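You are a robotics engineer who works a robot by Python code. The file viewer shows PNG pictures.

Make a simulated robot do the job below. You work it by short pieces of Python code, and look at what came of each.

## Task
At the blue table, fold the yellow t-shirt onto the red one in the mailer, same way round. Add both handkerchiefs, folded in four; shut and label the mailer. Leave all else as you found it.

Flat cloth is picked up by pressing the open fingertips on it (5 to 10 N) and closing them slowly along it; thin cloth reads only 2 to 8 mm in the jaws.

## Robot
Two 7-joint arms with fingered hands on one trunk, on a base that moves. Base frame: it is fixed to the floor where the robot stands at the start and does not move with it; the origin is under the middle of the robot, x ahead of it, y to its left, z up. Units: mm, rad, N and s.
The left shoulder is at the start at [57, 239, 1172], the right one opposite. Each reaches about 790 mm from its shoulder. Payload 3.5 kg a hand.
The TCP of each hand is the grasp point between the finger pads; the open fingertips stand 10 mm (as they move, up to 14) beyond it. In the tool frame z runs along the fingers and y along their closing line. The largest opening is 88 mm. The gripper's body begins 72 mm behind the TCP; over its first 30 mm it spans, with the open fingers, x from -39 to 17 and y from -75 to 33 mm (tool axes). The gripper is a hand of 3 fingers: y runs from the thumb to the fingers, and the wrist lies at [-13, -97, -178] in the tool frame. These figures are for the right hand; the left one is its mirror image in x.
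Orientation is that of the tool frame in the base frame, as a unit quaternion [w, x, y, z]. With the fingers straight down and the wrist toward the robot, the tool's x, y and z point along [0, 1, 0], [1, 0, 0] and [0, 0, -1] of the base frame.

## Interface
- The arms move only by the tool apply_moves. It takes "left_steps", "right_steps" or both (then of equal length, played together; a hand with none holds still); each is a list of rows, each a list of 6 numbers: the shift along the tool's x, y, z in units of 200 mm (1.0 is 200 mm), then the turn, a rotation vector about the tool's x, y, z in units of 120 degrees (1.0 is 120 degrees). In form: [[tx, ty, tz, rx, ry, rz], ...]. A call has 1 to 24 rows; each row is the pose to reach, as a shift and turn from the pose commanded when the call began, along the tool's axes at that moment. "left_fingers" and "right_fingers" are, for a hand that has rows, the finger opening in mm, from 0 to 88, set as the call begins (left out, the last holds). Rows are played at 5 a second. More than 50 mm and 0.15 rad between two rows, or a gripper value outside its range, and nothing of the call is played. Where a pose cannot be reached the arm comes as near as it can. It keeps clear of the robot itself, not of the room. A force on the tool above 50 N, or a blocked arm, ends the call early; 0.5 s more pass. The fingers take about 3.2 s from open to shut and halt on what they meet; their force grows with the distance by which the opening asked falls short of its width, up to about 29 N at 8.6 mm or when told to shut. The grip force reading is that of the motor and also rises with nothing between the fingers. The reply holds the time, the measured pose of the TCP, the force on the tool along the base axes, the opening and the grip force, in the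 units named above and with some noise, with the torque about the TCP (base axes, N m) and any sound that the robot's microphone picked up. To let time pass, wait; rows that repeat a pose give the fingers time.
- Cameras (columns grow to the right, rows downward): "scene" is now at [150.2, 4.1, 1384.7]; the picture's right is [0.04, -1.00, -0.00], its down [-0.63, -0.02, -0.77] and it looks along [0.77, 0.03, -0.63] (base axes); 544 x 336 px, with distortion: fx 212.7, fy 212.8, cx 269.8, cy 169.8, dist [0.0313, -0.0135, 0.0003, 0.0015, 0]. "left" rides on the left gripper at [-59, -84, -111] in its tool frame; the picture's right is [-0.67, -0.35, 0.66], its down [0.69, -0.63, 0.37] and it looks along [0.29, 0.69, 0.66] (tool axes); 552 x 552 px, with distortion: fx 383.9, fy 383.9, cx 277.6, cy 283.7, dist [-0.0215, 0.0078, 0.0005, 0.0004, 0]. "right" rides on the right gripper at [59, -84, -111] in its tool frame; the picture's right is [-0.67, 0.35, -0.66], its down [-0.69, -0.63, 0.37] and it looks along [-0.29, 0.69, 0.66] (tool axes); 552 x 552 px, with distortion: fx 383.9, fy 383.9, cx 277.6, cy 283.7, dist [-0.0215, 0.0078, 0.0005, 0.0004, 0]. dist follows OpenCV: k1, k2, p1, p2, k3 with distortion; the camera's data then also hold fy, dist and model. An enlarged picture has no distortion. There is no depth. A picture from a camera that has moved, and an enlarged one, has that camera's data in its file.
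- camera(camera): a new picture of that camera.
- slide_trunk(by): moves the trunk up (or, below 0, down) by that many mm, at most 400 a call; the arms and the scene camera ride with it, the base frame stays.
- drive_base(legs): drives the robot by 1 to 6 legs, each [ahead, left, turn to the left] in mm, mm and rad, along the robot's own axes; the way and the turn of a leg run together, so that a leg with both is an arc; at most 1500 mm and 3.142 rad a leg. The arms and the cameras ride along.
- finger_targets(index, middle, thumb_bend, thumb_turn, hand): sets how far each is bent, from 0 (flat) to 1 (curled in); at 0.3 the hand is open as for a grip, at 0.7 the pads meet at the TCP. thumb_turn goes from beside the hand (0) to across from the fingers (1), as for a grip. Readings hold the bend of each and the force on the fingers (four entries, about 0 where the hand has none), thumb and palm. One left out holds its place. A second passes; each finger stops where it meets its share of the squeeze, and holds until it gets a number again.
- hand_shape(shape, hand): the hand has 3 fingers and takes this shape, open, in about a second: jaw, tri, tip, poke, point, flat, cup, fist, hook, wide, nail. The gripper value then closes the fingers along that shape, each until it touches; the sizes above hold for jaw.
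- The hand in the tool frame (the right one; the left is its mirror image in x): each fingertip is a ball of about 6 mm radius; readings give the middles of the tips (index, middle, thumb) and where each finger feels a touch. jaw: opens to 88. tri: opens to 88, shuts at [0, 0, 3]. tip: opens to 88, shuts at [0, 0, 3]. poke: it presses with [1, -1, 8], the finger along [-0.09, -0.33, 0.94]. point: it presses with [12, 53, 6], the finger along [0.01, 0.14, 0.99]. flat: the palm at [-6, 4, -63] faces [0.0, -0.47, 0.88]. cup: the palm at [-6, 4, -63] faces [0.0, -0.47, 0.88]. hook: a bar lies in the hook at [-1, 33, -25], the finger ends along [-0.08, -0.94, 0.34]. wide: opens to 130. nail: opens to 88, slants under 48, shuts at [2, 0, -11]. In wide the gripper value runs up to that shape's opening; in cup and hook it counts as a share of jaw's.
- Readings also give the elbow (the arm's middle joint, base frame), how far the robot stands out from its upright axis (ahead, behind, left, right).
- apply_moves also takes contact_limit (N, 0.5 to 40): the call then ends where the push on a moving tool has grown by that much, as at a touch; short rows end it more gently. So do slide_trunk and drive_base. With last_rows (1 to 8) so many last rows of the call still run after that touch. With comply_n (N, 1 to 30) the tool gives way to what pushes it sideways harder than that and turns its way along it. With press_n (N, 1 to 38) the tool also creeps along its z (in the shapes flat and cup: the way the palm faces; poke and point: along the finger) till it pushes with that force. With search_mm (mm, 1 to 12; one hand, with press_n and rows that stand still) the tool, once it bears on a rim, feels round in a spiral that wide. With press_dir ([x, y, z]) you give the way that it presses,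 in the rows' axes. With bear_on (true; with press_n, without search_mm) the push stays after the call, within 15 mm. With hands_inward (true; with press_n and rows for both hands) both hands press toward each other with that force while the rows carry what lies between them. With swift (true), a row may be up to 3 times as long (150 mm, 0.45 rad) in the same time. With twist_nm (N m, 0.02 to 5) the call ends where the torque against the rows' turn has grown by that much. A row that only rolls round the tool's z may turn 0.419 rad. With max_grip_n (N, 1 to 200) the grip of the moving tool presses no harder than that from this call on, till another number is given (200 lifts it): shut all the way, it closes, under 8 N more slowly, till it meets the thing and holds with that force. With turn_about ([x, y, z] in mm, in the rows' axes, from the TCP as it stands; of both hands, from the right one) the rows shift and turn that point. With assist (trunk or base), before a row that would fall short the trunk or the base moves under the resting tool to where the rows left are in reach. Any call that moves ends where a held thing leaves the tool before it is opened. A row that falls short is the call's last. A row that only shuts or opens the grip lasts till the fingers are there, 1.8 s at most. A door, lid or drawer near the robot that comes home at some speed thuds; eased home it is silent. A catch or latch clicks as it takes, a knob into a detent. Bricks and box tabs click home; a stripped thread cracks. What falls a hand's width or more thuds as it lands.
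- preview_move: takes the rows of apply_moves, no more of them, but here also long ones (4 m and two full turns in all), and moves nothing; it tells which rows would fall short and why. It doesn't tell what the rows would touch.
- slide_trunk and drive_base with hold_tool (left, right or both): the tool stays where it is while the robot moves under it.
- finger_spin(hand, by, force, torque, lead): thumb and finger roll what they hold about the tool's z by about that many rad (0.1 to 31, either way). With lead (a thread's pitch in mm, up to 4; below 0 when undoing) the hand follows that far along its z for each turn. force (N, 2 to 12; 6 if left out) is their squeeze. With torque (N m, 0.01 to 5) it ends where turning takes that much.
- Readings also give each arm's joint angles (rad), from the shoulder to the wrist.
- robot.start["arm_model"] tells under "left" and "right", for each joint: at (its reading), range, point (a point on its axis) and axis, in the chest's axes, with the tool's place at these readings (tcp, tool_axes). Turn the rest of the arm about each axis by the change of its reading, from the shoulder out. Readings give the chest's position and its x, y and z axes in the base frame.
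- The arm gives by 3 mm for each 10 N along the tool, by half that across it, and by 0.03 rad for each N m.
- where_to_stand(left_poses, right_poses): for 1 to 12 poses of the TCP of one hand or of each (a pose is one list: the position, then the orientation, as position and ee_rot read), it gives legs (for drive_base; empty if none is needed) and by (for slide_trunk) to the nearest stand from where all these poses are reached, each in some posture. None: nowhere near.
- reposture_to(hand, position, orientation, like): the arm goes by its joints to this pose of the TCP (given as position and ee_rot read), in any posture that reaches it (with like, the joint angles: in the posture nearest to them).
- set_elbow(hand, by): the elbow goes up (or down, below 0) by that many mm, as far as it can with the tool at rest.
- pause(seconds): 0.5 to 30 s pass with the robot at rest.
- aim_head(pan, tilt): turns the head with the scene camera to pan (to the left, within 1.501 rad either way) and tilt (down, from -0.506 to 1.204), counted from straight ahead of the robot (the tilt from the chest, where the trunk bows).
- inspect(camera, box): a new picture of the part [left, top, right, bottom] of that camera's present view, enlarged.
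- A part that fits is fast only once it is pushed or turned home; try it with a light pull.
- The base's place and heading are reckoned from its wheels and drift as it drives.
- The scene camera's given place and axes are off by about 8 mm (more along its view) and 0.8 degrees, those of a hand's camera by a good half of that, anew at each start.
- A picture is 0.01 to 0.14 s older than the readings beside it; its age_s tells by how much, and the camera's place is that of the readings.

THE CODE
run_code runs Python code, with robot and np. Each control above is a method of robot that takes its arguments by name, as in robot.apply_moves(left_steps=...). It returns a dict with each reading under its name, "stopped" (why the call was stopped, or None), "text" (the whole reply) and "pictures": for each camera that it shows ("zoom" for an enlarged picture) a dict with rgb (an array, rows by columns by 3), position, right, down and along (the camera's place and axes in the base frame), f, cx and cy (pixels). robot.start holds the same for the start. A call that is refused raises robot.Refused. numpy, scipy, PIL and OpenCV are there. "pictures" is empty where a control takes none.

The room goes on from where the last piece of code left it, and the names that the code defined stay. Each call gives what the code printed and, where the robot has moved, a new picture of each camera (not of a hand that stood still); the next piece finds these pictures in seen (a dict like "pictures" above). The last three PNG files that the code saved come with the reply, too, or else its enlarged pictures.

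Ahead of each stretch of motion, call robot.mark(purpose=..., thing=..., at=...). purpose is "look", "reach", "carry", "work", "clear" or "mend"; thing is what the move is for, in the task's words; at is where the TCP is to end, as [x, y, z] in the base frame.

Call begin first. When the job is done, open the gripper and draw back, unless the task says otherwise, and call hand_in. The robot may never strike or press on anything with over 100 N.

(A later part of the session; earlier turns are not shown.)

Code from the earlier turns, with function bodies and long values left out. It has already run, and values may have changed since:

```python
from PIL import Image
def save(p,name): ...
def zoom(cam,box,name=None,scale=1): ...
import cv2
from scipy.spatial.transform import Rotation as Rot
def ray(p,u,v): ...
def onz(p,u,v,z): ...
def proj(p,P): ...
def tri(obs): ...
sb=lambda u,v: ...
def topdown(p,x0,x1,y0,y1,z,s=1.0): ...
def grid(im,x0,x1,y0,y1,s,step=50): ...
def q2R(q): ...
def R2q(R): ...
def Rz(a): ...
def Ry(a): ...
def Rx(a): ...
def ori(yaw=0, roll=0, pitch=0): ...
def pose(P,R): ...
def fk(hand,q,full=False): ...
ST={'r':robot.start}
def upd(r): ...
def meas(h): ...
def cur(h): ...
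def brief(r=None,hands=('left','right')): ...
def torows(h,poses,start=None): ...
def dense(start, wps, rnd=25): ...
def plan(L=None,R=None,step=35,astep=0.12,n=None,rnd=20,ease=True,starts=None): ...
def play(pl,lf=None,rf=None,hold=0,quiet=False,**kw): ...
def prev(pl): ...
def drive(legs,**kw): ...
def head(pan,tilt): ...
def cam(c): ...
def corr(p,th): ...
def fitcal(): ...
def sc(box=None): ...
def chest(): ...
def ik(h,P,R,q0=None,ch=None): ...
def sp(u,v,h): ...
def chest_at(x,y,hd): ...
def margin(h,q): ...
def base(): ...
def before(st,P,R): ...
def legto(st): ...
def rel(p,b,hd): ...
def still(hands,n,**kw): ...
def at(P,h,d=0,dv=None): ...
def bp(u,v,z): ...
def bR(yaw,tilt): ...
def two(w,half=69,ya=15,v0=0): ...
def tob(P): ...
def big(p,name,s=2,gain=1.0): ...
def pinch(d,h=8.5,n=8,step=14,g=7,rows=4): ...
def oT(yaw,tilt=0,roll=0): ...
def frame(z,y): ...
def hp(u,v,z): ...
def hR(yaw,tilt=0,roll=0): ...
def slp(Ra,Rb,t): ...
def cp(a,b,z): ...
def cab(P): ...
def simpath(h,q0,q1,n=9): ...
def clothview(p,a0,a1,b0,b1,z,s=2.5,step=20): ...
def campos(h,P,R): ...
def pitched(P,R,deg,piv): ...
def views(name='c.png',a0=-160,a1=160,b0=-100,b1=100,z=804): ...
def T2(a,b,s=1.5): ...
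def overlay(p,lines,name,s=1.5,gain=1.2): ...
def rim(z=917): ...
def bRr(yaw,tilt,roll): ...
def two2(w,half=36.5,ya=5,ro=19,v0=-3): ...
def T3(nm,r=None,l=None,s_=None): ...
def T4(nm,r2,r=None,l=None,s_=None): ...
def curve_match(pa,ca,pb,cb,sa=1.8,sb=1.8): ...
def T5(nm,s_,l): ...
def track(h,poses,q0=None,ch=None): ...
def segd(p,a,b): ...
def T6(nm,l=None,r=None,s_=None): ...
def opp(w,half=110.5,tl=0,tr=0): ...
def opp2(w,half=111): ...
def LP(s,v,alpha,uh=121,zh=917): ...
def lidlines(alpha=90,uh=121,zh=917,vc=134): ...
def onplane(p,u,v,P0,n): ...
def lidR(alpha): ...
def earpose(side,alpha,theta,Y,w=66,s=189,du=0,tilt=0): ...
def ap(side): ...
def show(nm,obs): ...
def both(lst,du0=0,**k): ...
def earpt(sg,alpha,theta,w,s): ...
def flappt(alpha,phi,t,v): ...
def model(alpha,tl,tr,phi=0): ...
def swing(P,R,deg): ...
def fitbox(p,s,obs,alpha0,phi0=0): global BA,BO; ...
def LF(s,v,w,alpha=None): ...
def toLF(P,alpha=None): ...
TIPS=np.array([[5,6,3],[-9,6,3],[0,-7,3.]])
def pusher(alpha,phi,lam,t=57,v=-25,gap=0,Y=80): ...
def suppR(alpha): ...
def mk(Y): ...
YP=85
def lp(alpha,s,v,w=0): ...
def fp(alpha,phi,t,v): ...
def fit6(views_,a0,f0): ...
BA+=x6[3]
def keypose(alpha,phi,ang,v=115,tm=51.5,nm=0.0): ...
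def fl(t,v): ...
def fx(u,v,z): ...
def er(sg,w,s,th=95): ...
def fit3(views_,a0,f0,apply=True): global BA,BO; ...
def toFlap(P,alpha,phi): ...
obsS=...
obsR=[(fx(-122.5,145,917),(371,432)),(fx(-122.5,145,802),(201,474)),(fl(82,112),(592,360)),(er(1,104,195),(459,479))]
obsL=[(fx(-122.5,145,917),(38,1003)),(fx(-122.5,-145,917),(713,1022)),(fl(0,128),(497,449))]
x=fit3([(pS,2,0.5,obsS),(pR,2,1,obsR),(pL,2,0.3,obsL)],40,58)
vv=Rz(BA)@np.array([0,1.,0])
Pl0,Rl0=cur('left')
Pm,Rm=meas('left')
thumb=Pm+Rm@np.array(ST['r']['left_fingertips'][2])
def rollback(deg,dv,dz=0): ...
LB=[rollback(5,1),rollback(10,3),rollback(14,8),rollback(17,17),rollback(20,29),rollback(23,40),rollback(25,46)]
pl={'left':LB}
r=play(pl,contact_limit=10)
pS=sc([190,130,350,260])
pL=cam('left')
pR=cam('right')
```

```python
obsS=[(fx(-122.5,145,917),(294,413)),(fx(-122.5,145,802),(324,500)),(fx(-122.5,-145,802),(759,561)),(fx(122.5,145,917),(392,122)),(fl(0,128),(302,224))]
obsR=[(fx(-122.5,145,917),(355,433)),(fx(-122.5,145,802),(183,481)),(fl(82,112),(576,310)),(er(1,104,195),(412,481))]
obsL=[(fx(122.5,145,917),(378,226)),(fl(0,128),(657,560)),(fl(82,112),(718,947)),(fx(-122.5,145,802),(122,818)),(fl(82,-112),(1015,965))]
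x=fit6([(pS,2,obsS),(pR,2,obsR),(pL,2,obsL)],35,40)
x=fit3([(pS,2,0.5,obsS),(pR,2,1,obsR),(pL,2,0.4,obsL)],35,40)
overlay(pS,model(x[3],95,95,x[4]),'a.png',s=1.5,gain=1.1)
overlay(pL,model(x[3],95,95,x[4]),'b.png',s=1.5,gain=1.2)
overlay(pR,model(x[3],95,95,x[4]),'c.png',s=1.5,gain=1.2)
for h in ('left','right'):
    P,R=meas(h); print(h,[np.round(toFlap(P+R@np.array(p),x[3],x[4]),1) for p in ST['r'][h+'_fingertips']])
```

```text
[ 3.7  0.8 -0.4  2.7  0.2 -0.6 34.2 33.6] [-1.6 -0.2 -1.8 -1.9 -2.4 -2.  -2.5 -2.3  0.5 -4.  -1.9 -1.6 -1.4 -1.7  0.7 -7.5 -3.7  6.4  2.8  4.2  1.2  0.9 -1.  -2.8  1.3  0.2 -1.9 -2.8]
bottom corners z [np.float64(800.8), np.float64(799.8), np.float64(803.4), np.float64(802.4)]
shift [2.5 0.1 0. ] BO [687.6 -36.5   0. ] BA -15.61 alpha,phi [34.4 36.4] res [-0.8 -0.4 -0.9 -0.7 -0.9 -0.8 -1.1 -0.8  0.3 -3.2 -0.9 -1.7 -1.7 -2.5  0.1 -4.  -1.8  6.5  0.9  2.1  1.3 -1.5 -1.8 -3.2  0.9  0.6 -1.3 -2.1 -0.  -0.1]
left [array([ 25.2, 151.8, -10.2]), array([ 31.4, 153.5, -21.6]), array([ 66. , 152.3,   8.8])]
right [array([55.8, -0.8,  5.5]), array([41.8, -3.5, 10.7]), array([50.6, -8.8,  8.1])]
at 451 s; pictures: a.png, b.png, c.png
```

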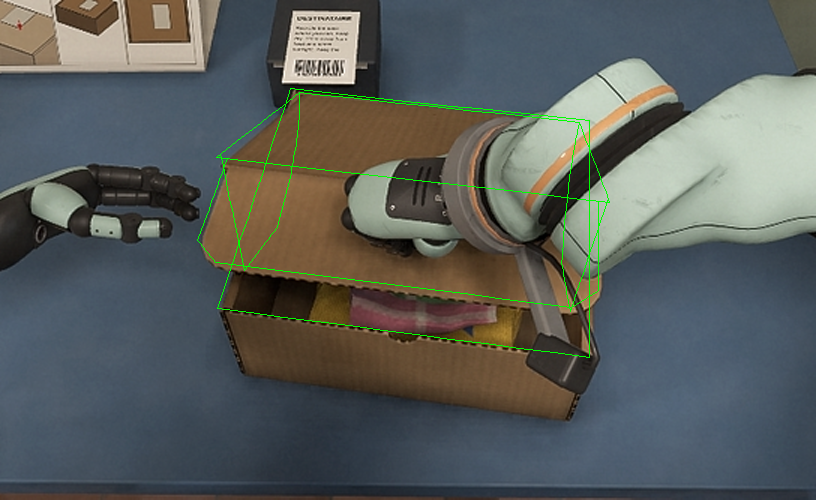

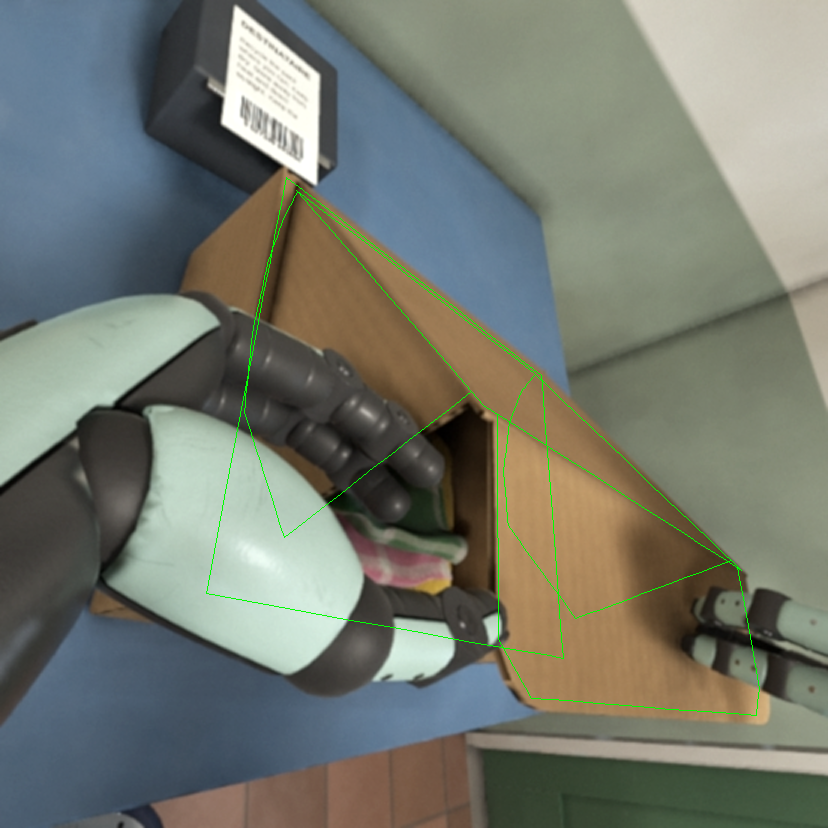

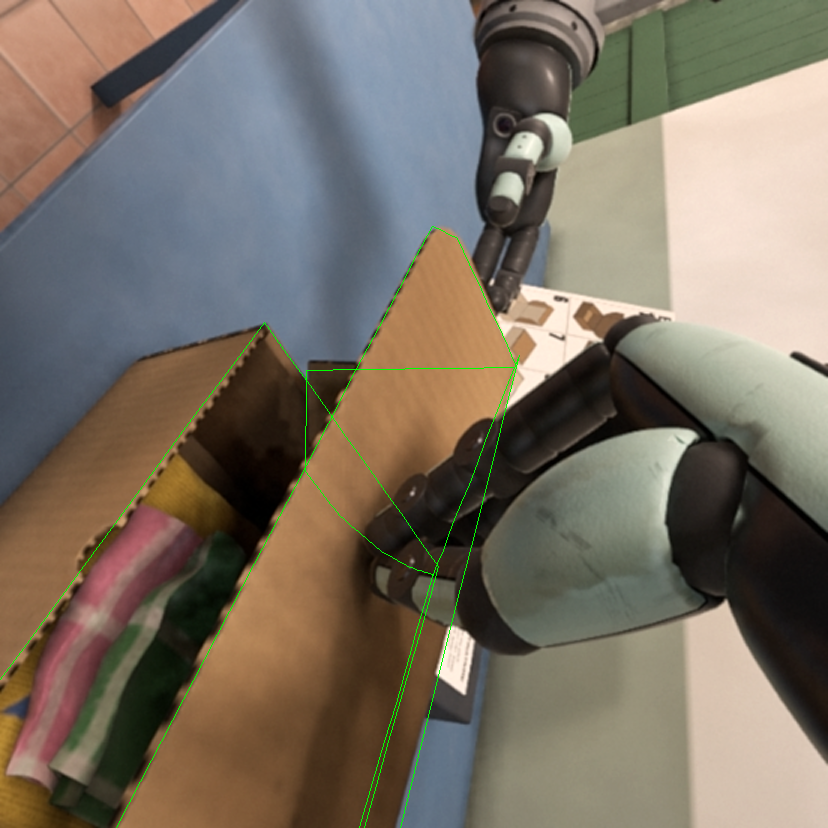

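```python
AL,PH=34.4,35.5
uu=Rz(BA)@np.array([1.,0,0]); vv=Rz(BA)@np.array([0,1.,0])
def tn(alpha,phi):
    ph=np.radians(phi); L=lidR(alpha)
    return L@np.array([-np.sin(ph),0,np.cos(ph)]),L@np.array([np.cos(ph),0,np.sin(ph)])
def keyF(alpha,phi,ang,v=110,tm=54,nm=0.0,psi=20):
    t_,n_=tn(alpha,phi); a=np.radians(ang); ps=np.radians(psi)
    y0=t_*np.cos(a)+n_*np.sin(a)
    z=-vv*np.cos(ps)-y0*np.sin(ps); y=y0*np.cos(ps)-vv*np.sin(ps)
    R=frame(z,y); mid=flappt(alpha,phi,tm,v)+n_*nm
    return mid-R@np.array([-2.5,0,3.]),R
Pl0,Rl0=cur('left')
for psi in (0,20,35):
    K0=keyF(AL,PH,46,v=165,psi=psi)
    path=[]
    rel=Rot.from_matrix(Rl0.T@K0[1])
    # roll back about the tool's z the long way if need be
    zz=np.arctan2((Rl0.T@K0[1])[1,0],(Rl0.T@K0[1])[0,0]); 
    if zz>0: zz-=2*np.pi
    rem=Rot.from_matrix((Rl0@Rz(np.degrees(zz))).T@K0[1]).as_rotvec()
    for s in np.linspace(0,1,25)[1:]:
        path.append((Pl0+(K0[0]-Pl0)*s,Rl0@Rz(np.degrees(zz*s))@Rot.from_rotvec(rem*s).as_matrix()))
    path+=[keyF(AL,PH,46,v=v,psi=psi) for v in (140,110)]+[keyF(AL+(f-PH)*0.08,f,max(15,29-(f-PH)*0.7),psi=psi) for f in np.arange(PH,91,9)]
    tr=track('left',path)
    print('psi',psi,'roll',round(np.degrees(zz)))
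    for i in list(range(2,24,3))+list(range(25,len(path))): 
        q,e,el,wr=tr[i]; print(i,np.round(q,2),round(e,1),np.round(el),np.round(wr))
```

```text
psi 0 roll -195
2 [ 0.35  0.87 -0.45  1.78 -1.68  1.15 -2.1 ] 0.0 [ 352.  488. 1114.] [ 597.  337. 1119.]
5 [ 0.52  0.92 -0.57  1.68 -1.67  1.41 -1.85] 0.0 [ 390.  485. 1142.] [ 630.  328. 1142.]
8 [ 0.68  0.9  -0.7   1.51 -1.64  1.7  -1.71] 0.0 [ 426.  469. 1163.] [ 670.  318. 1147.]
11 [ 0.83  0.84 -0.85  1.29 -1.6   2.01 -1.64] 0.0 [ 457.  442. 1177.] [ 708.  309. 1134.]
14 [ 0.95  0.75 -1.03  1.03 -1.59  2.35 -1.64] 0.0 [ 481.  409. 1185.] [ 736.  302. 1107.]
17 [ 1.05  0.65 -1.31  0.75 -1.63  2.81 -1.81] 0.0 [ 500.  370. 1189.] [ 751.  300. 1069.]
20 [ 1.08  0.66 -1.56  0.78 -1.28  2.84 -1.53] 18.0 [ 500.  373. 1191.] [ 733.  304. 1038.]
23 [ 0.89  0.62 -1.21  0.75 -1.27  2.84 -0.97] 18.6 [ 475.  377. 1148.] [ 715.  311. 1003.]
25 [ 0.92  0.48 -1.22  0.66 -1.26  2.81 -0.96] 0.0 [ 482.  336. 1139.] [716. 258. 992.]
26 [ 0.98  0.51 -1.26  0.7  -1.4   2.83 -1.27] 0.0 [ 492.  339. 1155.] [ 729.  254. 1018.]
27 [ 1.    0.53 -1.25  0.73 -1.44  2.72 -1.4 ] 0.0 [ 496.  344. 1164.] [ 736.  252. 1037.]
28 [ 1.    0.57 -1.18  0.82 -1.46  2.54 -1.44] 0.0 [ 495.  355. 1169.] [ 738.  251. 1056.]
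29 [ 0.99  0.59 -1.14  0.86 -1.47  2.42 -1.48] 0.0 [ 495.  361. 1171.] [ 739.  251. 1068.]
30 [ 0.99  0.61 -1.11  0.9  -1.49  2.32 -1.52] 0.0 [ 494.  366. 1173.] [ 739.  251. 1076.]
31 [ 0.98  0.62 -1.08  0.94 -1.5   2.22 -1.55] 0.0 [ 492.  371. 1173.] [ 738.  251. 1084.]
32 [ 0.97  0.64 -1.04  0.98 -1.52  2.12 -1.58] 0.0 [ 490.  376. 1173.] [ 736.  252. 1092.]
psi 20 roll -195
2 [ 0.35  0.86 -0.45  1.74 -1.63  1.17 -2.17] 0.0 [ 354.  485. 1111.] [ 602.  339. 1113.]
5 [ 0.5   0.89 -0.56  1.63 -1.6   1.43 -1.94] 0.0 [ 388.  481. 1135.] [ 636.  335. 1126.]
8 [ 0.63  0.88 -0.67  1.47 -1.54  1.69 -1.77] 0.0 [ 417.  467. 1149.] [ 668.  330. 1124.]
11 [ 0.72  0.84 -0.77  1.31 -1.49  1.93 -1.61] 0.0 [ 437.  451. 1156.] [ 693.  328. 1109.]
14 [ 0.77  0.79 -0.84  1.16 -1.43  2.12 -1.41] 0.0 [ 448.  435. 1156.] [ 706.  329. 1088.]
17 [ 0.77  0.76 -0.86  1.08 -1.35  2.24 -1.12] 0.0 [ 451.  426. 1150.] [ 709.  332. 1066.]
20 [ 0.73  0.74 -0.84  1.05 -1.21  2.22 -0.71] 0.0 [ 444.  425. 1140.] [ 702.  338. 1049.]
23 [ 0.68  0.75 -0.81  1.09 -1.04  2.08 -0.21] 0.0 [ 434.  433. 1133.] [ 691.  345. 1040.]
25 [ 0.66  0.69 -0.79  1.21 -0.99  1.87 -0.06] 0.0 [ 430.  419. 1118.] [ 676.  292. 1040.]
26 [ 0.66  0.7  -0.79  1.24 -1.07  1.9  -0.34] 0.0 [ 431.  421. 1121.] [ 677.  291. 1049.]
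27 [ 0.67  0.7  -0.79  1.24 -1.15  1.91 -0.59] 0.0 [ 433.  421. 1123.] [ 679.  291. 1052.]
28 [ 0.67  0.71 -0.79  1.24 -1.21  1.9  -0.82] 0.0 [ 433.  422. 1124.] [ 679.  291. 1055.]
29 [ 0.67  0.7  -0.79  1.23 -1.25  1.89 -0.97] 0.0 [ 434.  421. 1124.] [ 681.  291. 1055.]
30 [ 0.68  0.7  -0.79  1.22 -1.28  1.87 -1.11] 0.0 [ 436.  418. 1124.] [ 683.  290. 1054.]
31 [ 0.69  0.69 -0.79  1.2  -1.31  1.85 -1.24] 0.0 [ 438.  415. 1124.] [ 686.  289. 1053.]
32 [ 0.7   0.67 -0.78  1.17 -1.34  1.83 -1.36] 0.0 [ 440.  412. 1124.] [ 689.  288. 1053.]
psi 35 roll -195
2 [ 0.36  0.85 -0.45  1.71 -1.6   1.2  -2.21] 0.0 [ 356.  482. 1110.] [ 606.  341. 1109.]
5 [ 0.49  0.87 -0.55  1.58 -1.54  1.45 -2.01] 0.0 [ 388.  477. 1129.] [ 639.  339. 1114.]
8 [ 0.59  0.85 -0.64  1.44 -1.48  1.68 -1.82] 0.0 [ 410.  465. 1139.] [ 665.  338. 1106.]
11 [ 0.64  0.83 -0.7   1.32 -1.41  1.86 -1.6 ] 0.0 [ 421.  454. 1140.] [ 679.  339. 1089.]
14 [ 0.63  0.81 -0.72  1.26 -1.31  1.95 -1.28] 0.0 [ 422.  450. 1136.] [ 681.  343. 1073.]
17 [ 0.6   0.81 -0.7   1.28 -1.2   1.91 -0.86] 0.0 [ 413.  453. 1130.] [ 672.  349. 1064.]
20 [ 0.56  0.83 -0.68  1.34 -1.07  1.78 -0.37] 0.0 [ 403.  463. 1129.] [ 661.  353. 1066.]
23 [ 0.55  0.88 -0.69  1.41 -0.96  1.62  0.13] 0.0 [ 399.  473. 1137.] [ 654.  356. 1077.]
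25 [ 0.55  0.81 -0.7   1.51 -0.96  1.44  0.26] 0.0 [ 401.  457. 1122.] [ 640.  303. 1077.]
26 [ 0.51  0.8  -0.67  1.54 -1.02  1.45 -0.02] 0.0 [ 393.  458. 1115.] [ 632.  305. 1074.]
27 [ 0.48  0.78 -0.65  1.53 -1.06  1.48 -0.29] 0.0 [ 387.  455. 1107.] [ 629.  306. 1065.]
28 [ 0.46  0.75 -0.63  1.5  -1.11  1.5  -0.56] 0.0 [ 384.  451. 1100.] [ 628.  306. 1054.]
29 [ 0.46  0.73 -0.63  1.46 -1.14  1.53 -0.75] 0.0 [ 385.  445. 1096.] [ 630.  305. 1045.]
30 [ 0.47  0.7  -0.63  1.41 -1.16  1.55 -0.92] 0.0 [ 387.  438. 1093.] [ 635.  304. 1036.]
31 [ 0.49  0.68 -0.63  1.36 -1.19  1.58 -1.1 ] 0.0 [ 391.  431. 1091.] [ 641.  302. 1028.]
32 [ 0.5   0.65 -0.64  1.3  -1.21  1.6  -1.27] 0.0 [ 397.  422. 1089.] [ 648.  300. 1021.]
at 451 s; pictures: none, as the robot has not moved
```

```python
def rollpath(P0,R0_,P1,R1,n,sign=-1,bump=np.zeros(3)):
    M=R0_.T@R1; zz=np.arctan2(M[1,0]-M[0,1],M[0,0]+M[1,1])
    if sign<0 and zz>0: zz-=2*np.pi
    if sign>0 and zz<0: zz+=2*np.pi
    rem=Rot.from_matrix((R0_@Rz(np.degrees(zz))).T@R1).as_rotvec()
    w=np.ones(n); w[0]=.6; w[-1]=.45; w[-2]=.85
    return [(P0+(P1-P0)*s+bump*np.sin(np.pi*s),R0_@Rz(np.degrees(zz*s))@Rot.from_rotvec(rem*s).as_matrix()) for s in np.cumsum(w)/w.sum()]
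K0=keyF(AL,PH,46,v=156,psi=20)
path=rollpath(Pl0,Rl0,*K0,26,bump=vv*12)
print(max(Rot.from_matrix(a[1].T@b[1]).magnitude() for a,b in zip(path[:-1],path[1:])))
tipsL=np.array(ST['r']['left_fingertips']); print(tipsL)
print('min v of tips',min(tob(P+R@p)[1] for P,R in path for p in tipsL))
for a_ in (46,29,15):
    P,R=keyF(AL,PH,a_,v=110); print(a_,[np.round(toFlap(P+R@p,AL,PH),1) for p in tipsL])
pl={'left':path}; pv=prev(pl)
if 'every row' in pv['text']:
    robot.mark(purpose='reach',thing='mailer front flap',at=[float(x) for x in K0[0]])
    r=play(pl); brief(r)
    pS=sc([190,130,350,260]); overlay(pS,model(AL,95,95,PH),'a.png',s=1.5,gain=1.1)
    pL=cam('left'); overlay(pL,model(AL,95,95,PH),'b.png',s=2,gain=1.4)
    pR=cam('right'); overlay(pR,model(AL,95,95,PH),'c.png',s=2,gain=1.2)
```

```text
0.13761512275148724
[[ -4.7  21.6   4. ]
 [  8.3  22.4   2.5]
 [  0.9 -23.1   3.4]]
min v of tips 147.67267228337965
46 [array([ 69.4, 101.7,  12.8]), array([ 61. , 102.8,  22.8]), array([ 36.4, 117.5, -13.4])]
29 [array([ 72.5, 101.7,   7.8]), array([ 67.3, 102.8,  19.7]), array([ 33.2, 117.5,  -7.6])]
15 [array([ 73.8, 101.7,   3. ]), array([ 71.7, 102.8,  15.9]), array([ 32. , 117.5,  -2.4])]
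preview: left hand would fall short: row 22, 23, 24 (row 22: joint 7 at its end (1 is at the shoulder); short by 1.0 mm and 2.67 rad; another posture of the arm reaches the last pose; with assist the robot looks for a place from which the rows are in reach)
left fingertips at the last pose, as now bent (base frame): [[586.0, 145.0, 1064.0], [596.0, 143.0, 1074.0], [622.0, 152.0, 1038.0]]
at 451 s; pictures: scene
```

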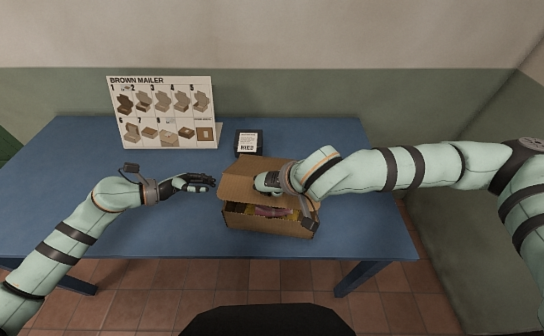

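```python
robot.mark(purpose='reach',thing='mailer front flap',at=[float(x) for x in K0[0]])
for part in (path[:13],path[13:]):
    pl={'left':part}; pv=prev(pl)
    if 'every row' not in pv['text']: break
    r=play(pl)
    if r['stopped']: break
brief()
pS=sc([190,130,350,260]); overlay(pS,model(AL,95,95,PH),'a.png',s=1.5,gain=1.1)
pL=cam('left'); overlay(pL,model(AL,95,95,PH),'b.png',s=2,gain=1.4)
pR=cam('right'); overlay(pR,model(AL,95,95,PH),'c.png',s=2,gain=1.2)
```

```text
preview: every row is in reach
left fingertips at the last pose, as now bent (base frame): [[600.0, 156.0, 1031.0], [590.0, 160.0, 1039.0], [626.0, 157.0, 1068.0]]
t 454.0 stopped: None base [179.2, 47.5, -0.093]
  left [611.4, 160.5, 1050.6] F [-3.6, -1.3, 2.5] gap 30.8 grip 0.1 elbow [437.0, 455.0, 1162.0] ff [0.1, 0.0, 0.0, 0.0, 0.0, 0.0]
  > left joints allow a turn about the tool's z of: [1.92, -0.873]
preview: every row is in reach
left fingertips at the last pose, as now bent (base frame): [[586.0, 145.0, 1064.0], [596.0, 143.0, 1074.0], [622.0, 152.0, 1038.0]]
t 457.1 stopped: None base [179.2, 47.5, -0.093]
  left [605.9, 151.3, 1053.6] F [-3.0, -0.4, 0.5] gap 30.8 grip 0.0 elbow [430.0, 435.0, 1131.0] ff [0.0, 0.0, 0.1, 0.0, 0.0, 0.0]
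  > left joints allow a turn about the tool's z of: [6.283, -4.712]
t 457.1 stopped: None base [179.2, 47.5, -0.093]
  left [605.9, 151.3, 1053.6] F [-3.0, -0.4, 0.5] gap 30.8 grip 0.0 elbow [430.0, 435.0, 1131.0] ff [0.0, 0.0, 0.1, 0.0, 0.0, 0.0]
  right [562.1, -4.6, 1058.6] F [0.4, 0.9, 3.6] gap 0.0 grip 3.0 elbow [435.0, -364.0, 1239.0] ff [0.0, 0.0, 0.0, 0.0, 0.1, 0.0]
  > left joints allow a turn about the tool's z of: [6.283, -4.712]
at 457 s; pictures: scene, left, a.png, b.png, c.png
```

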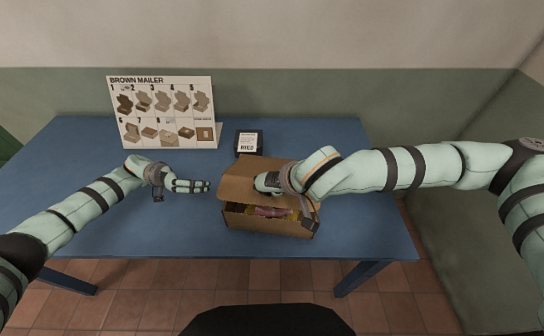

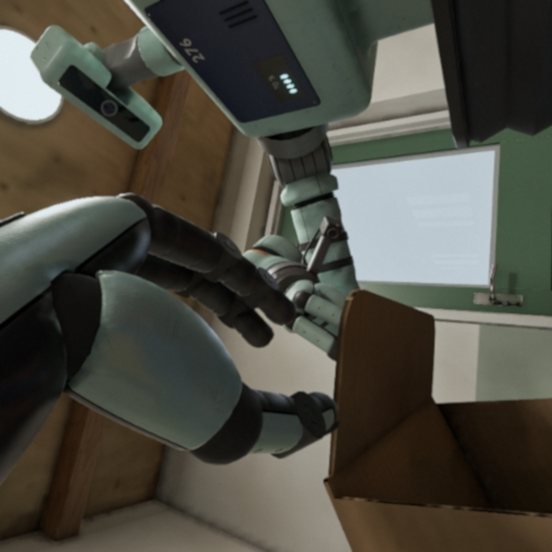

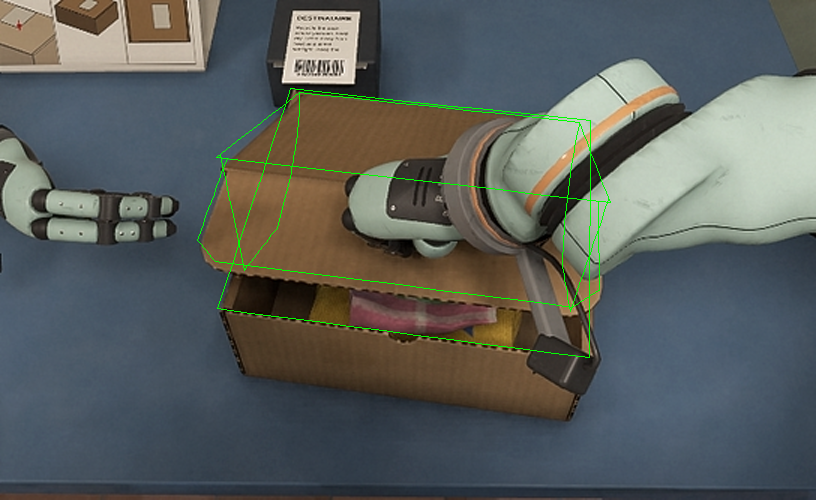

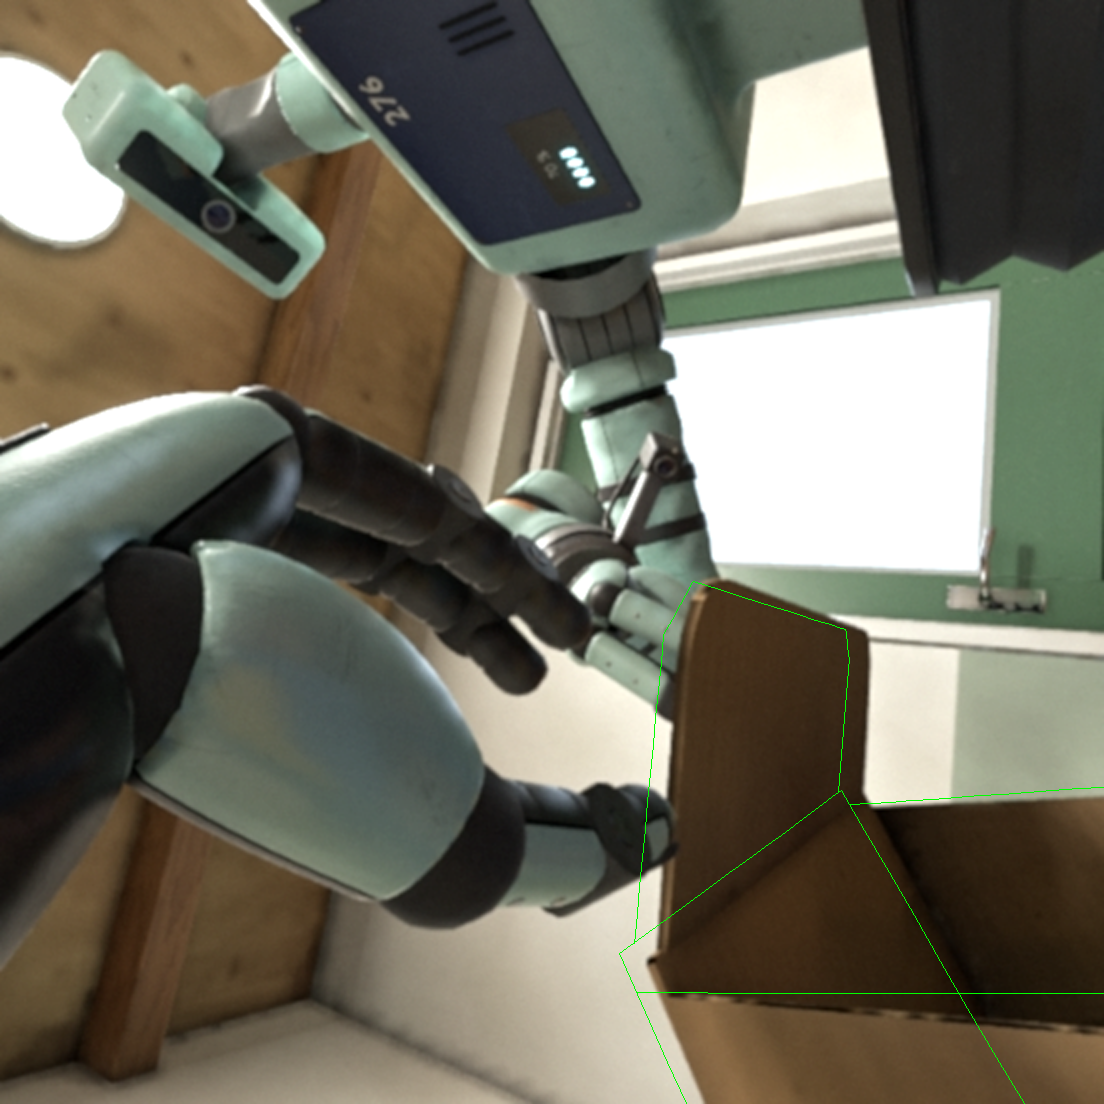

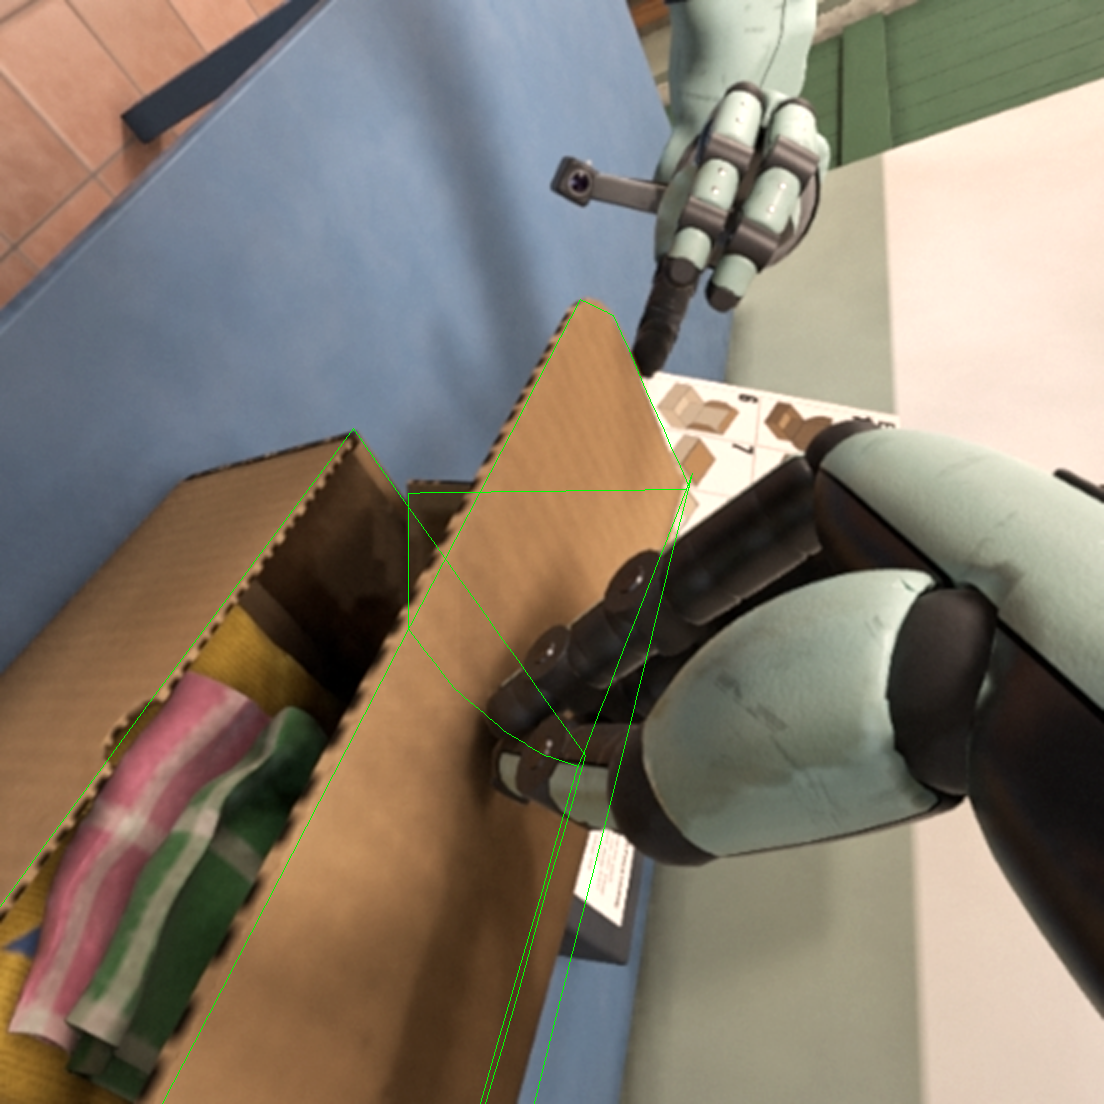

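```python
Pm,Rm=meas('left'); tipsL=np.array(ST['r']['left_fingertips'])
W=[Pm+Rm@p for p in tipsL]
lines=[[w,w-vv*46] for w in W]
a=overlay(pR,model(AL,95,95,PH)[3:4]+lines,None,s=4,gain=1.3)
for w in W:
    u,v=(proj(pR,w[None])[0]+.5)*4-.5; cv2.circle(a,(int(u),int(v)),int(4*6*384/((w-pR['position'])@pR['along'])),(255,0,0),1)
Image.fromarray(a[300:1200,900:1800]).save('a.png')
a=overlay(pL,model(AL,95,95,PH)[3:4]+lines,None,s=3,gain=1.8)
for w in W:
    u,v=(proj(pL,w[None])[0]+.5)*3-.5; cv2.circle(a,(int(u),int(v)),int(3*6*384/((w-pL['position'])@pL['along'])),(255,0,0),1)
Image.fromarray(a[700:1600,600:1500]).save('b.png')
print(np.round(pL['right'],2),np.round(pL['down'],2),np.round(pL['along'],2),tob(pL['position']))
```

```text
[-0.22 -0.45 -0.86] [ 0.92 -0.38 -0.03] [-0.32 -0.8   0.5 ] [-142.33  291.52  983.8 ]
at 457 s; pictures: a.png, b.png
```

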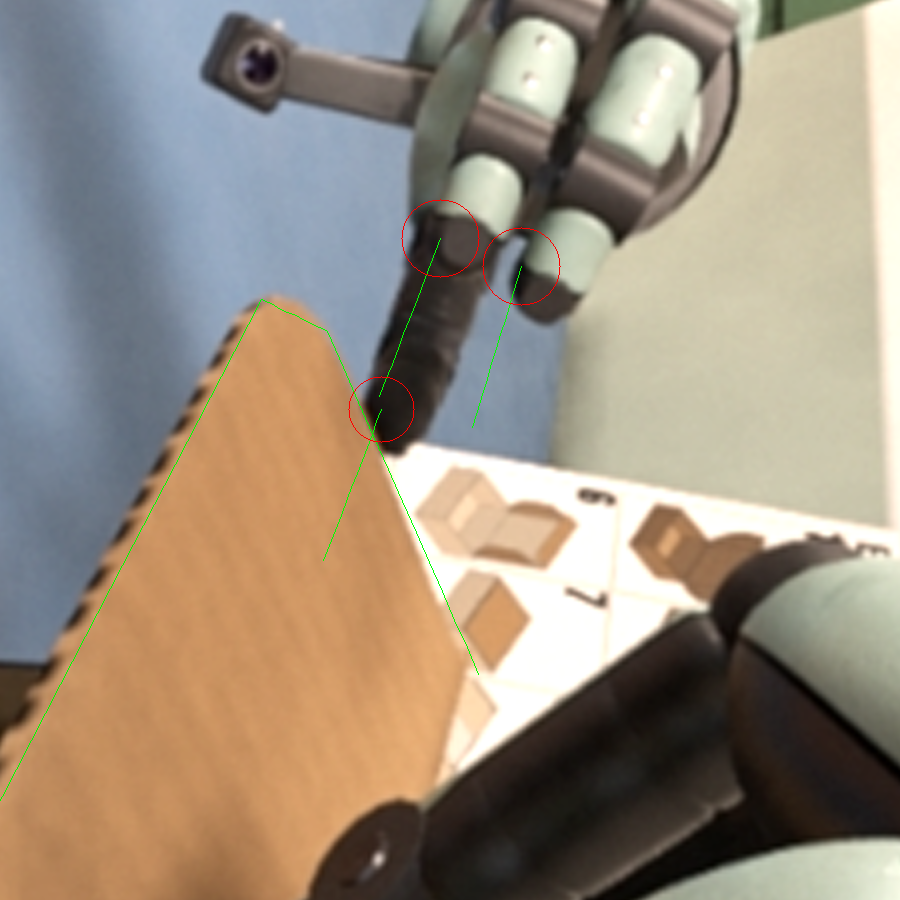

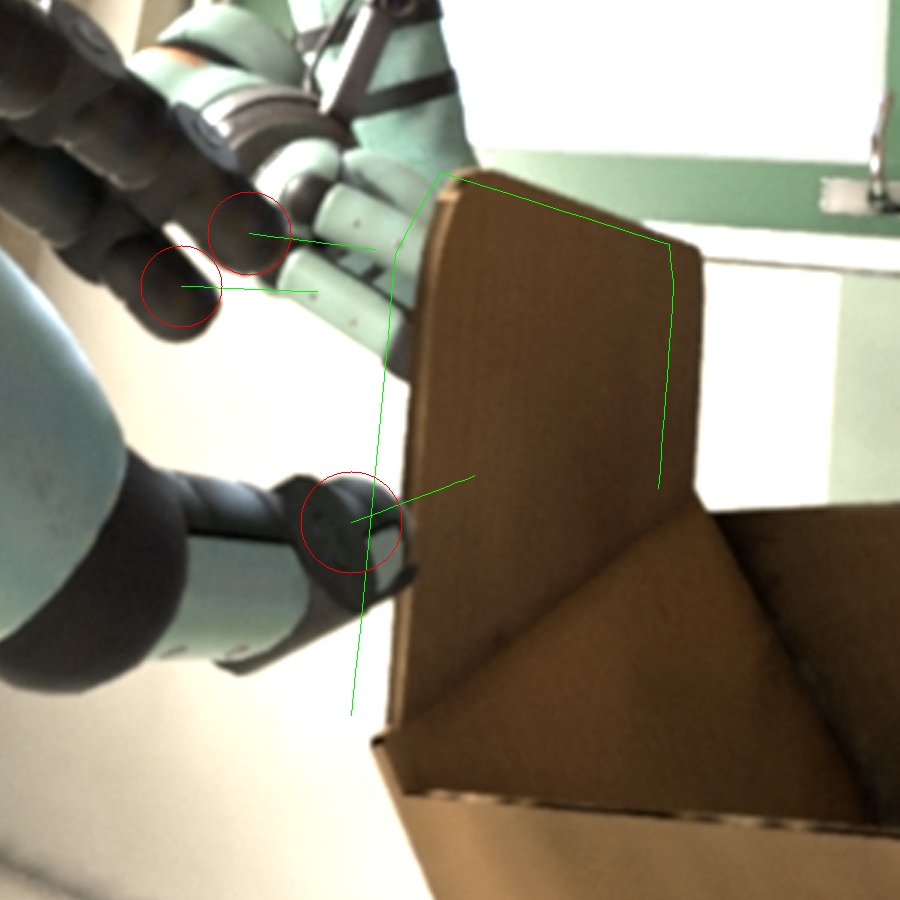

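```python
OFFL=np.array([0,0,-3.])-2*vv
def KF(*a,**k):
    P,R=keyF(*a,**k); return P+OFFL,R
def alf(f): return AL+min(4.0,(f-PH)*0.11)
def angf(f): return max(16,29-(f-PH)*0.65)
def lamf(f): return 21.5+0.12*(f-PH)
Pr0,Rr0=cur('right')
LC=[KF(AL,PH,48,v=v) for v in (147,134,121,112)]+[KF(AL,PH,a_,v=110) for a_ in (42,35,29)]
RC=[(Pr0,Rr0)]*7
fs=[PH+3,PH+7,PH+12,PH+17.5,PH+23,PH+28.5,PH+33,PH+35.5]
for i,f in enumerate(fs):
    LC.append(KF(alf(f),f,angf(f))); RC.append(pusher(alf(f),f,lamf(f),t=min(66,52+3*i),v=0,gap=min(10,3+3*i),Y=YP))
for (P,R),(P2,R2) in zip(LC,RC): print(np.round(P),np.round(P2))
pl={'left':LC,'right':RC}
print(max(Rot.from_matrix(a[1].T@b[1]).magnitude() for a,b in zip(LC[:-1],LC[1:])))
pv=prev(pl)
if 'every row' in pv['text']:
    robot.mark(purpose='work',thing='mailer front flap',at=[float(x) for x in LC[-1][0]])
    r=play(pl,contact_limit=9)
    f=fs[-1]
    pS=sc([190,130,350,260]); overlay(pS,model(alf(f),95,95,f),'a.png',s=1.5,gain=1.1)
    pL=cam('left'); overlay(pL,model(alf(f),95,95,f),'b.png',s=2,gain=1.6)
    pR=cam('right'); overlay(pR,model(alf(f),95,95,f),'c.png',s=2,gain=1.2)
```

```text
[ 602.  141. 1049.] [ 560.   -5. 1059.]
[ 599.  128. 1049.] [ 560.   -5. 1059.]
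[ 595.  116. 1049.] [ 560.   -5. 1059.]
[ 593.  107. 1049.] [ 560.   -5. 1059.]
[ 592.  105. 1049.] [ 560.   -5. 1059.]
[ 592.  105. 1049.] [ 560.   -5. 1059.]
[ 592.  105. 1049.] [ 560.   -5. 1059.]
[ 592.  105. 1048.] [ 561.   -1. 1063.]
[ 593.  105. 1046.] [ 558.   -0. 1064.]
[ 595.  105. 1044.] [ 555.    1. 1063.]
[ 597.  104. 1041.] [ 554.    1. 1059.]
[ 600.  103. 1039.] [ 553.    1. 1054.]
[ 603.  102. 1036.] [ 553.    1. 1050.]
[ 606.  102. 1035.] [ 555.    1. 1047.]
[ 607.  101. 1034.] [ 557.    0. 1046.]
0.1478293876439197
preview: every row is in reach
left fingertips at the last pose, as now bent (base frame): [[588.0, 95.0, 1025.0], [584.0, 97.0, 1038.0], [630.0, 100.0, 1042.0]]
right fingertips at the last pose, as now bent (base frame): [[555.0, 3.0, 1040.0], [568.0, -2.0, 1046.0], [558.0, -5.0, 1043.0]]
t 461.8 stopped: None base [179.2, 47.5, -0.093]
  left [607.6, 100.2, 1035.0] F [-4.5, -1.4, -0.9] gap 31.7 grip 0.0 elbow [435.0, 417.0, 1121.0] ff [7.5, 0.0, 0.1, 0.0, 8.7, 0.1]
  right [558.8, 0.9, 1044.0] F [0.6, 0.8, 1.6] gap 0.0 grip 3.1 elbow [434.0, -359.0, 1223.0] ff [0.1, 0.0, 0.0, 0.1, 0.0, 0.1]
  > left joints allow a turn about the tool's z of: [5.934, -5.934]
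  > right joints allow a turn about the tool's z of: [1.92, -4.887]
   left_touch [[-8.8, 20.9, 4.1], None, [5.7, -23.1, -1.8]]
at 462 s; pictures: scene, right, left, a.png, b.png, c.png
```

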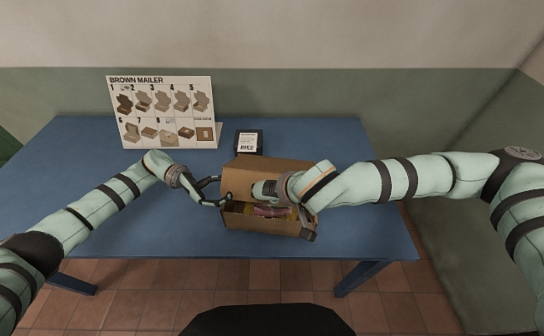

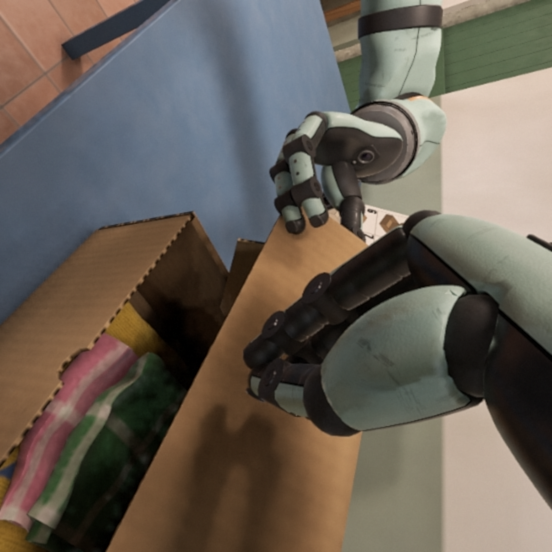

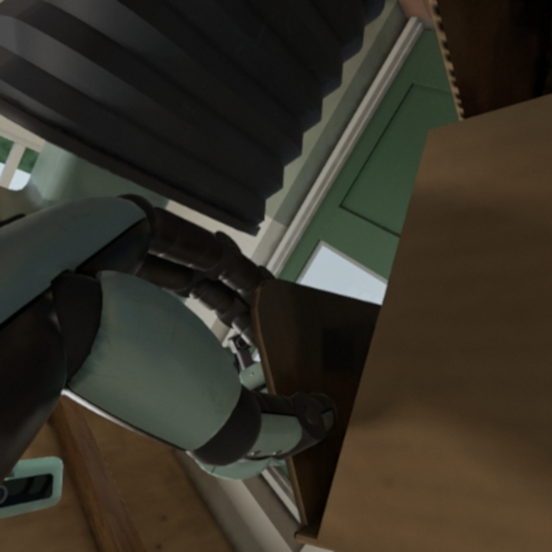

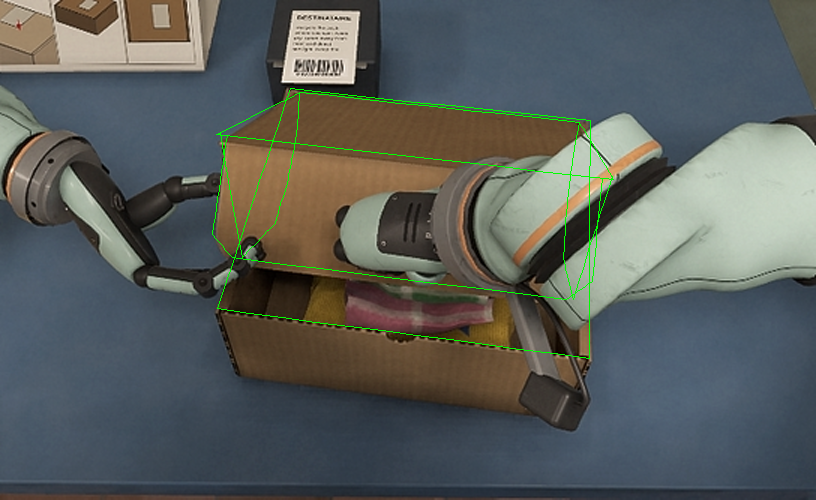

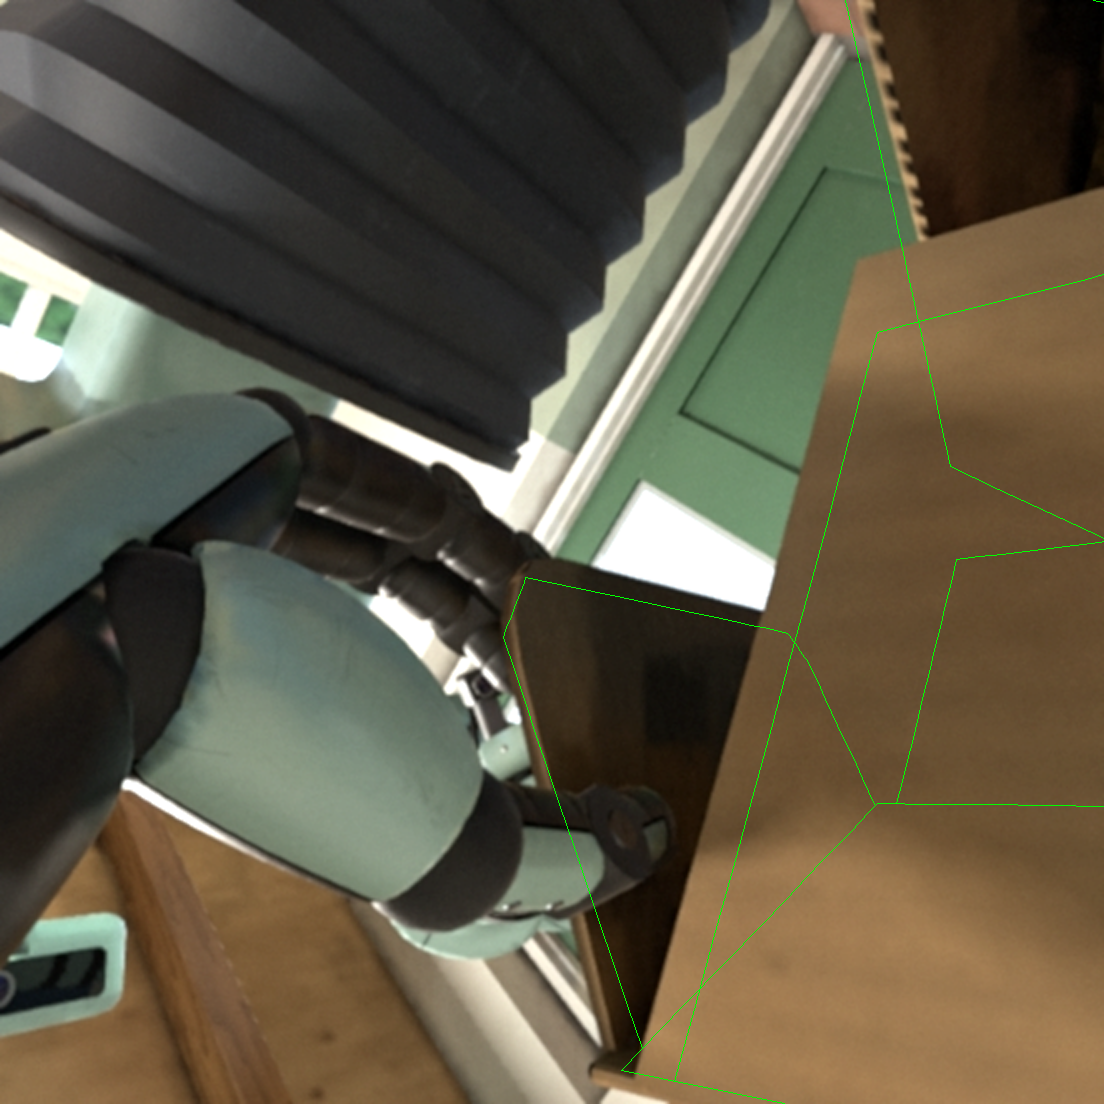

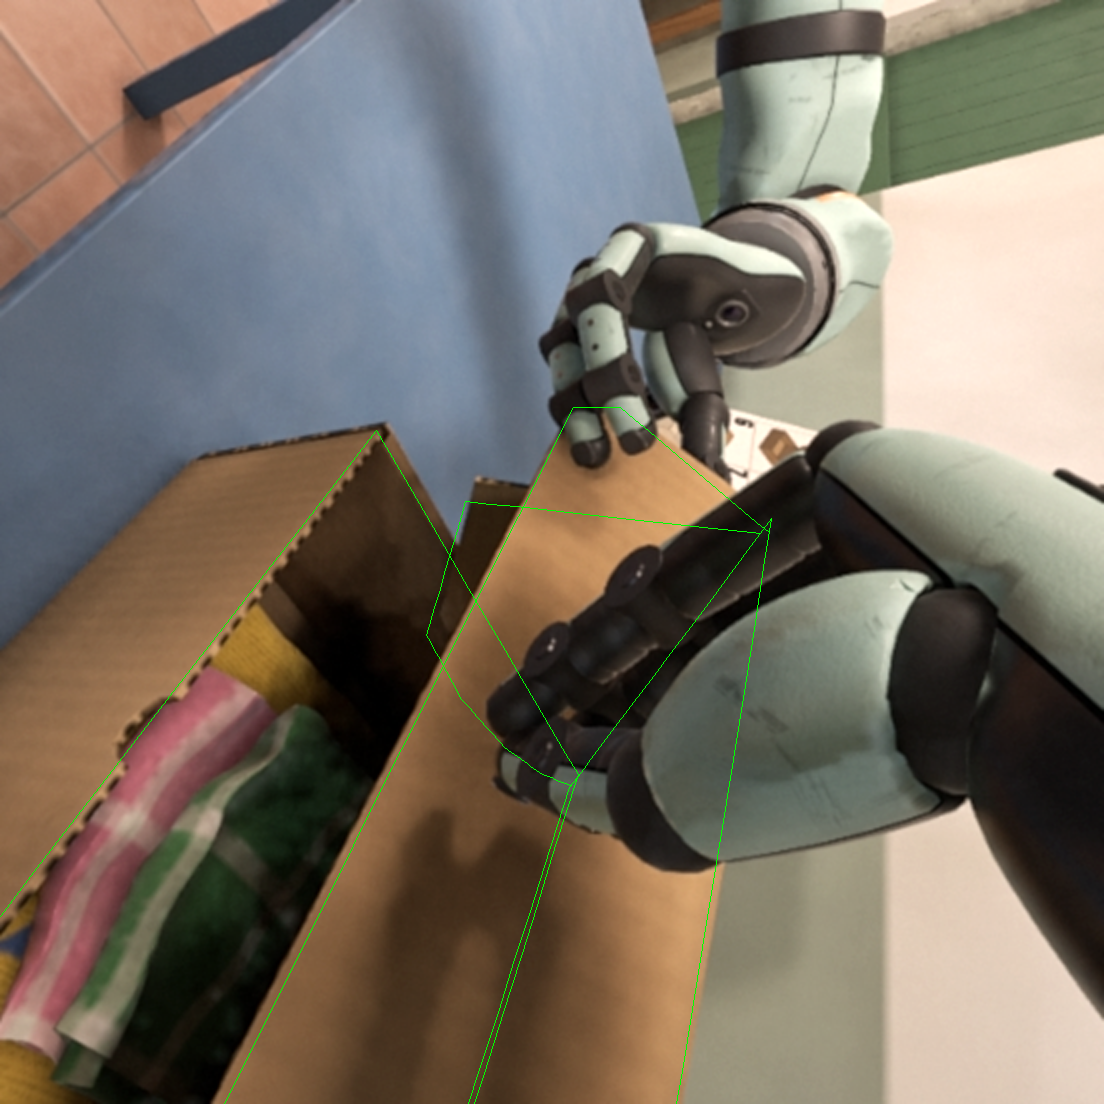

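```python
f0=fs[-1]
fs2=[f0+3,f0+7,f0+11,85]
LD=[KF(38.4,f,16) for f in fs2]
RD=[pusher(38.4,f,lamf(f)+0.25*(f-f0),t=68,v=0,gap=g,Y=YP) for f,g in zip(fs2,(9,6,3.5,2))]
P,R=RD[-1]; print(lamf(85)+0.25*(85-f0),[np.round(toFlap(P+R@p,38.4,85),1) for p in TIPS])
pl={'left':LD,'right':RD}
pv=prev(pl)
if 'every row' in pv['text']:
    robot.mark(purpose='work',thing='mailer front flap',at=[float(x) for x in LD[-1][0]])
    r=play(pl,contact_limit=9)
    f=85
    pS=sc([190,130,350,260]); overlay(pS,model(38.4,95,95,f),'a.png',s=1.5,gain=1.1)
    pL=cam('left'); overlay(pL,model(38.4,95,95,f),'b.png',s=2,gain=1.6)
    pR=cam('right'); overlay(pR,model(38.4,95,95,f),'c.png',s=2,gain=1.2)
```

```text
30.939999999999998 [array([74.2,  6.6, 13.5]), array([60.8,  5.4,  9.7]), array([70.5, -6.8, 12.5])]
preview: every row is in reach
left fingertips at the last pose, as now bent (base frame): [[599.0, 93.0, 1010.0], [592.0, 94.0, 1023.0], [635.0, 98.0, 1036.0]]
right fingertips at the last pose, as now bent (base frame): [[565.0, 0.0, 1018.0], [578.0, -5.0, 1026.0], [568.0, -8.0, 1022.0]]
t 463.2 stopped: None base [179.2, 47.5, -0.093]
  left [615.6, 98.7, 1024.5] F [-4.8, -0.7, 0.4] gap 33.0 grip 0.0 elbow [437.0, 413.0, 1121.0] ff [6.3, 0.0, 0.0, 0.1, 6.6, 0.0]
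  right [568.3, -2.0, 1023.3] F [1.5, -0.1, 2.0] gap 0.0 grip 3.0 elbow [427.0, -357.0, 1202.0] ff [0.0, 0.0, 0.1, 0.1, 0.0, 0.0]
  > left joints allow a turn about the tool's z of: [2.094, -4.538]
  > right joints allow a turn about the tool's z of: [1.92, -5.061]
   left_touch [[-8.9, 19.9, 2.7], None, [5.3, -21.9, -1.9]]
at 463 s; pictures: scene, right, left, a.png, b.png, c.png
```

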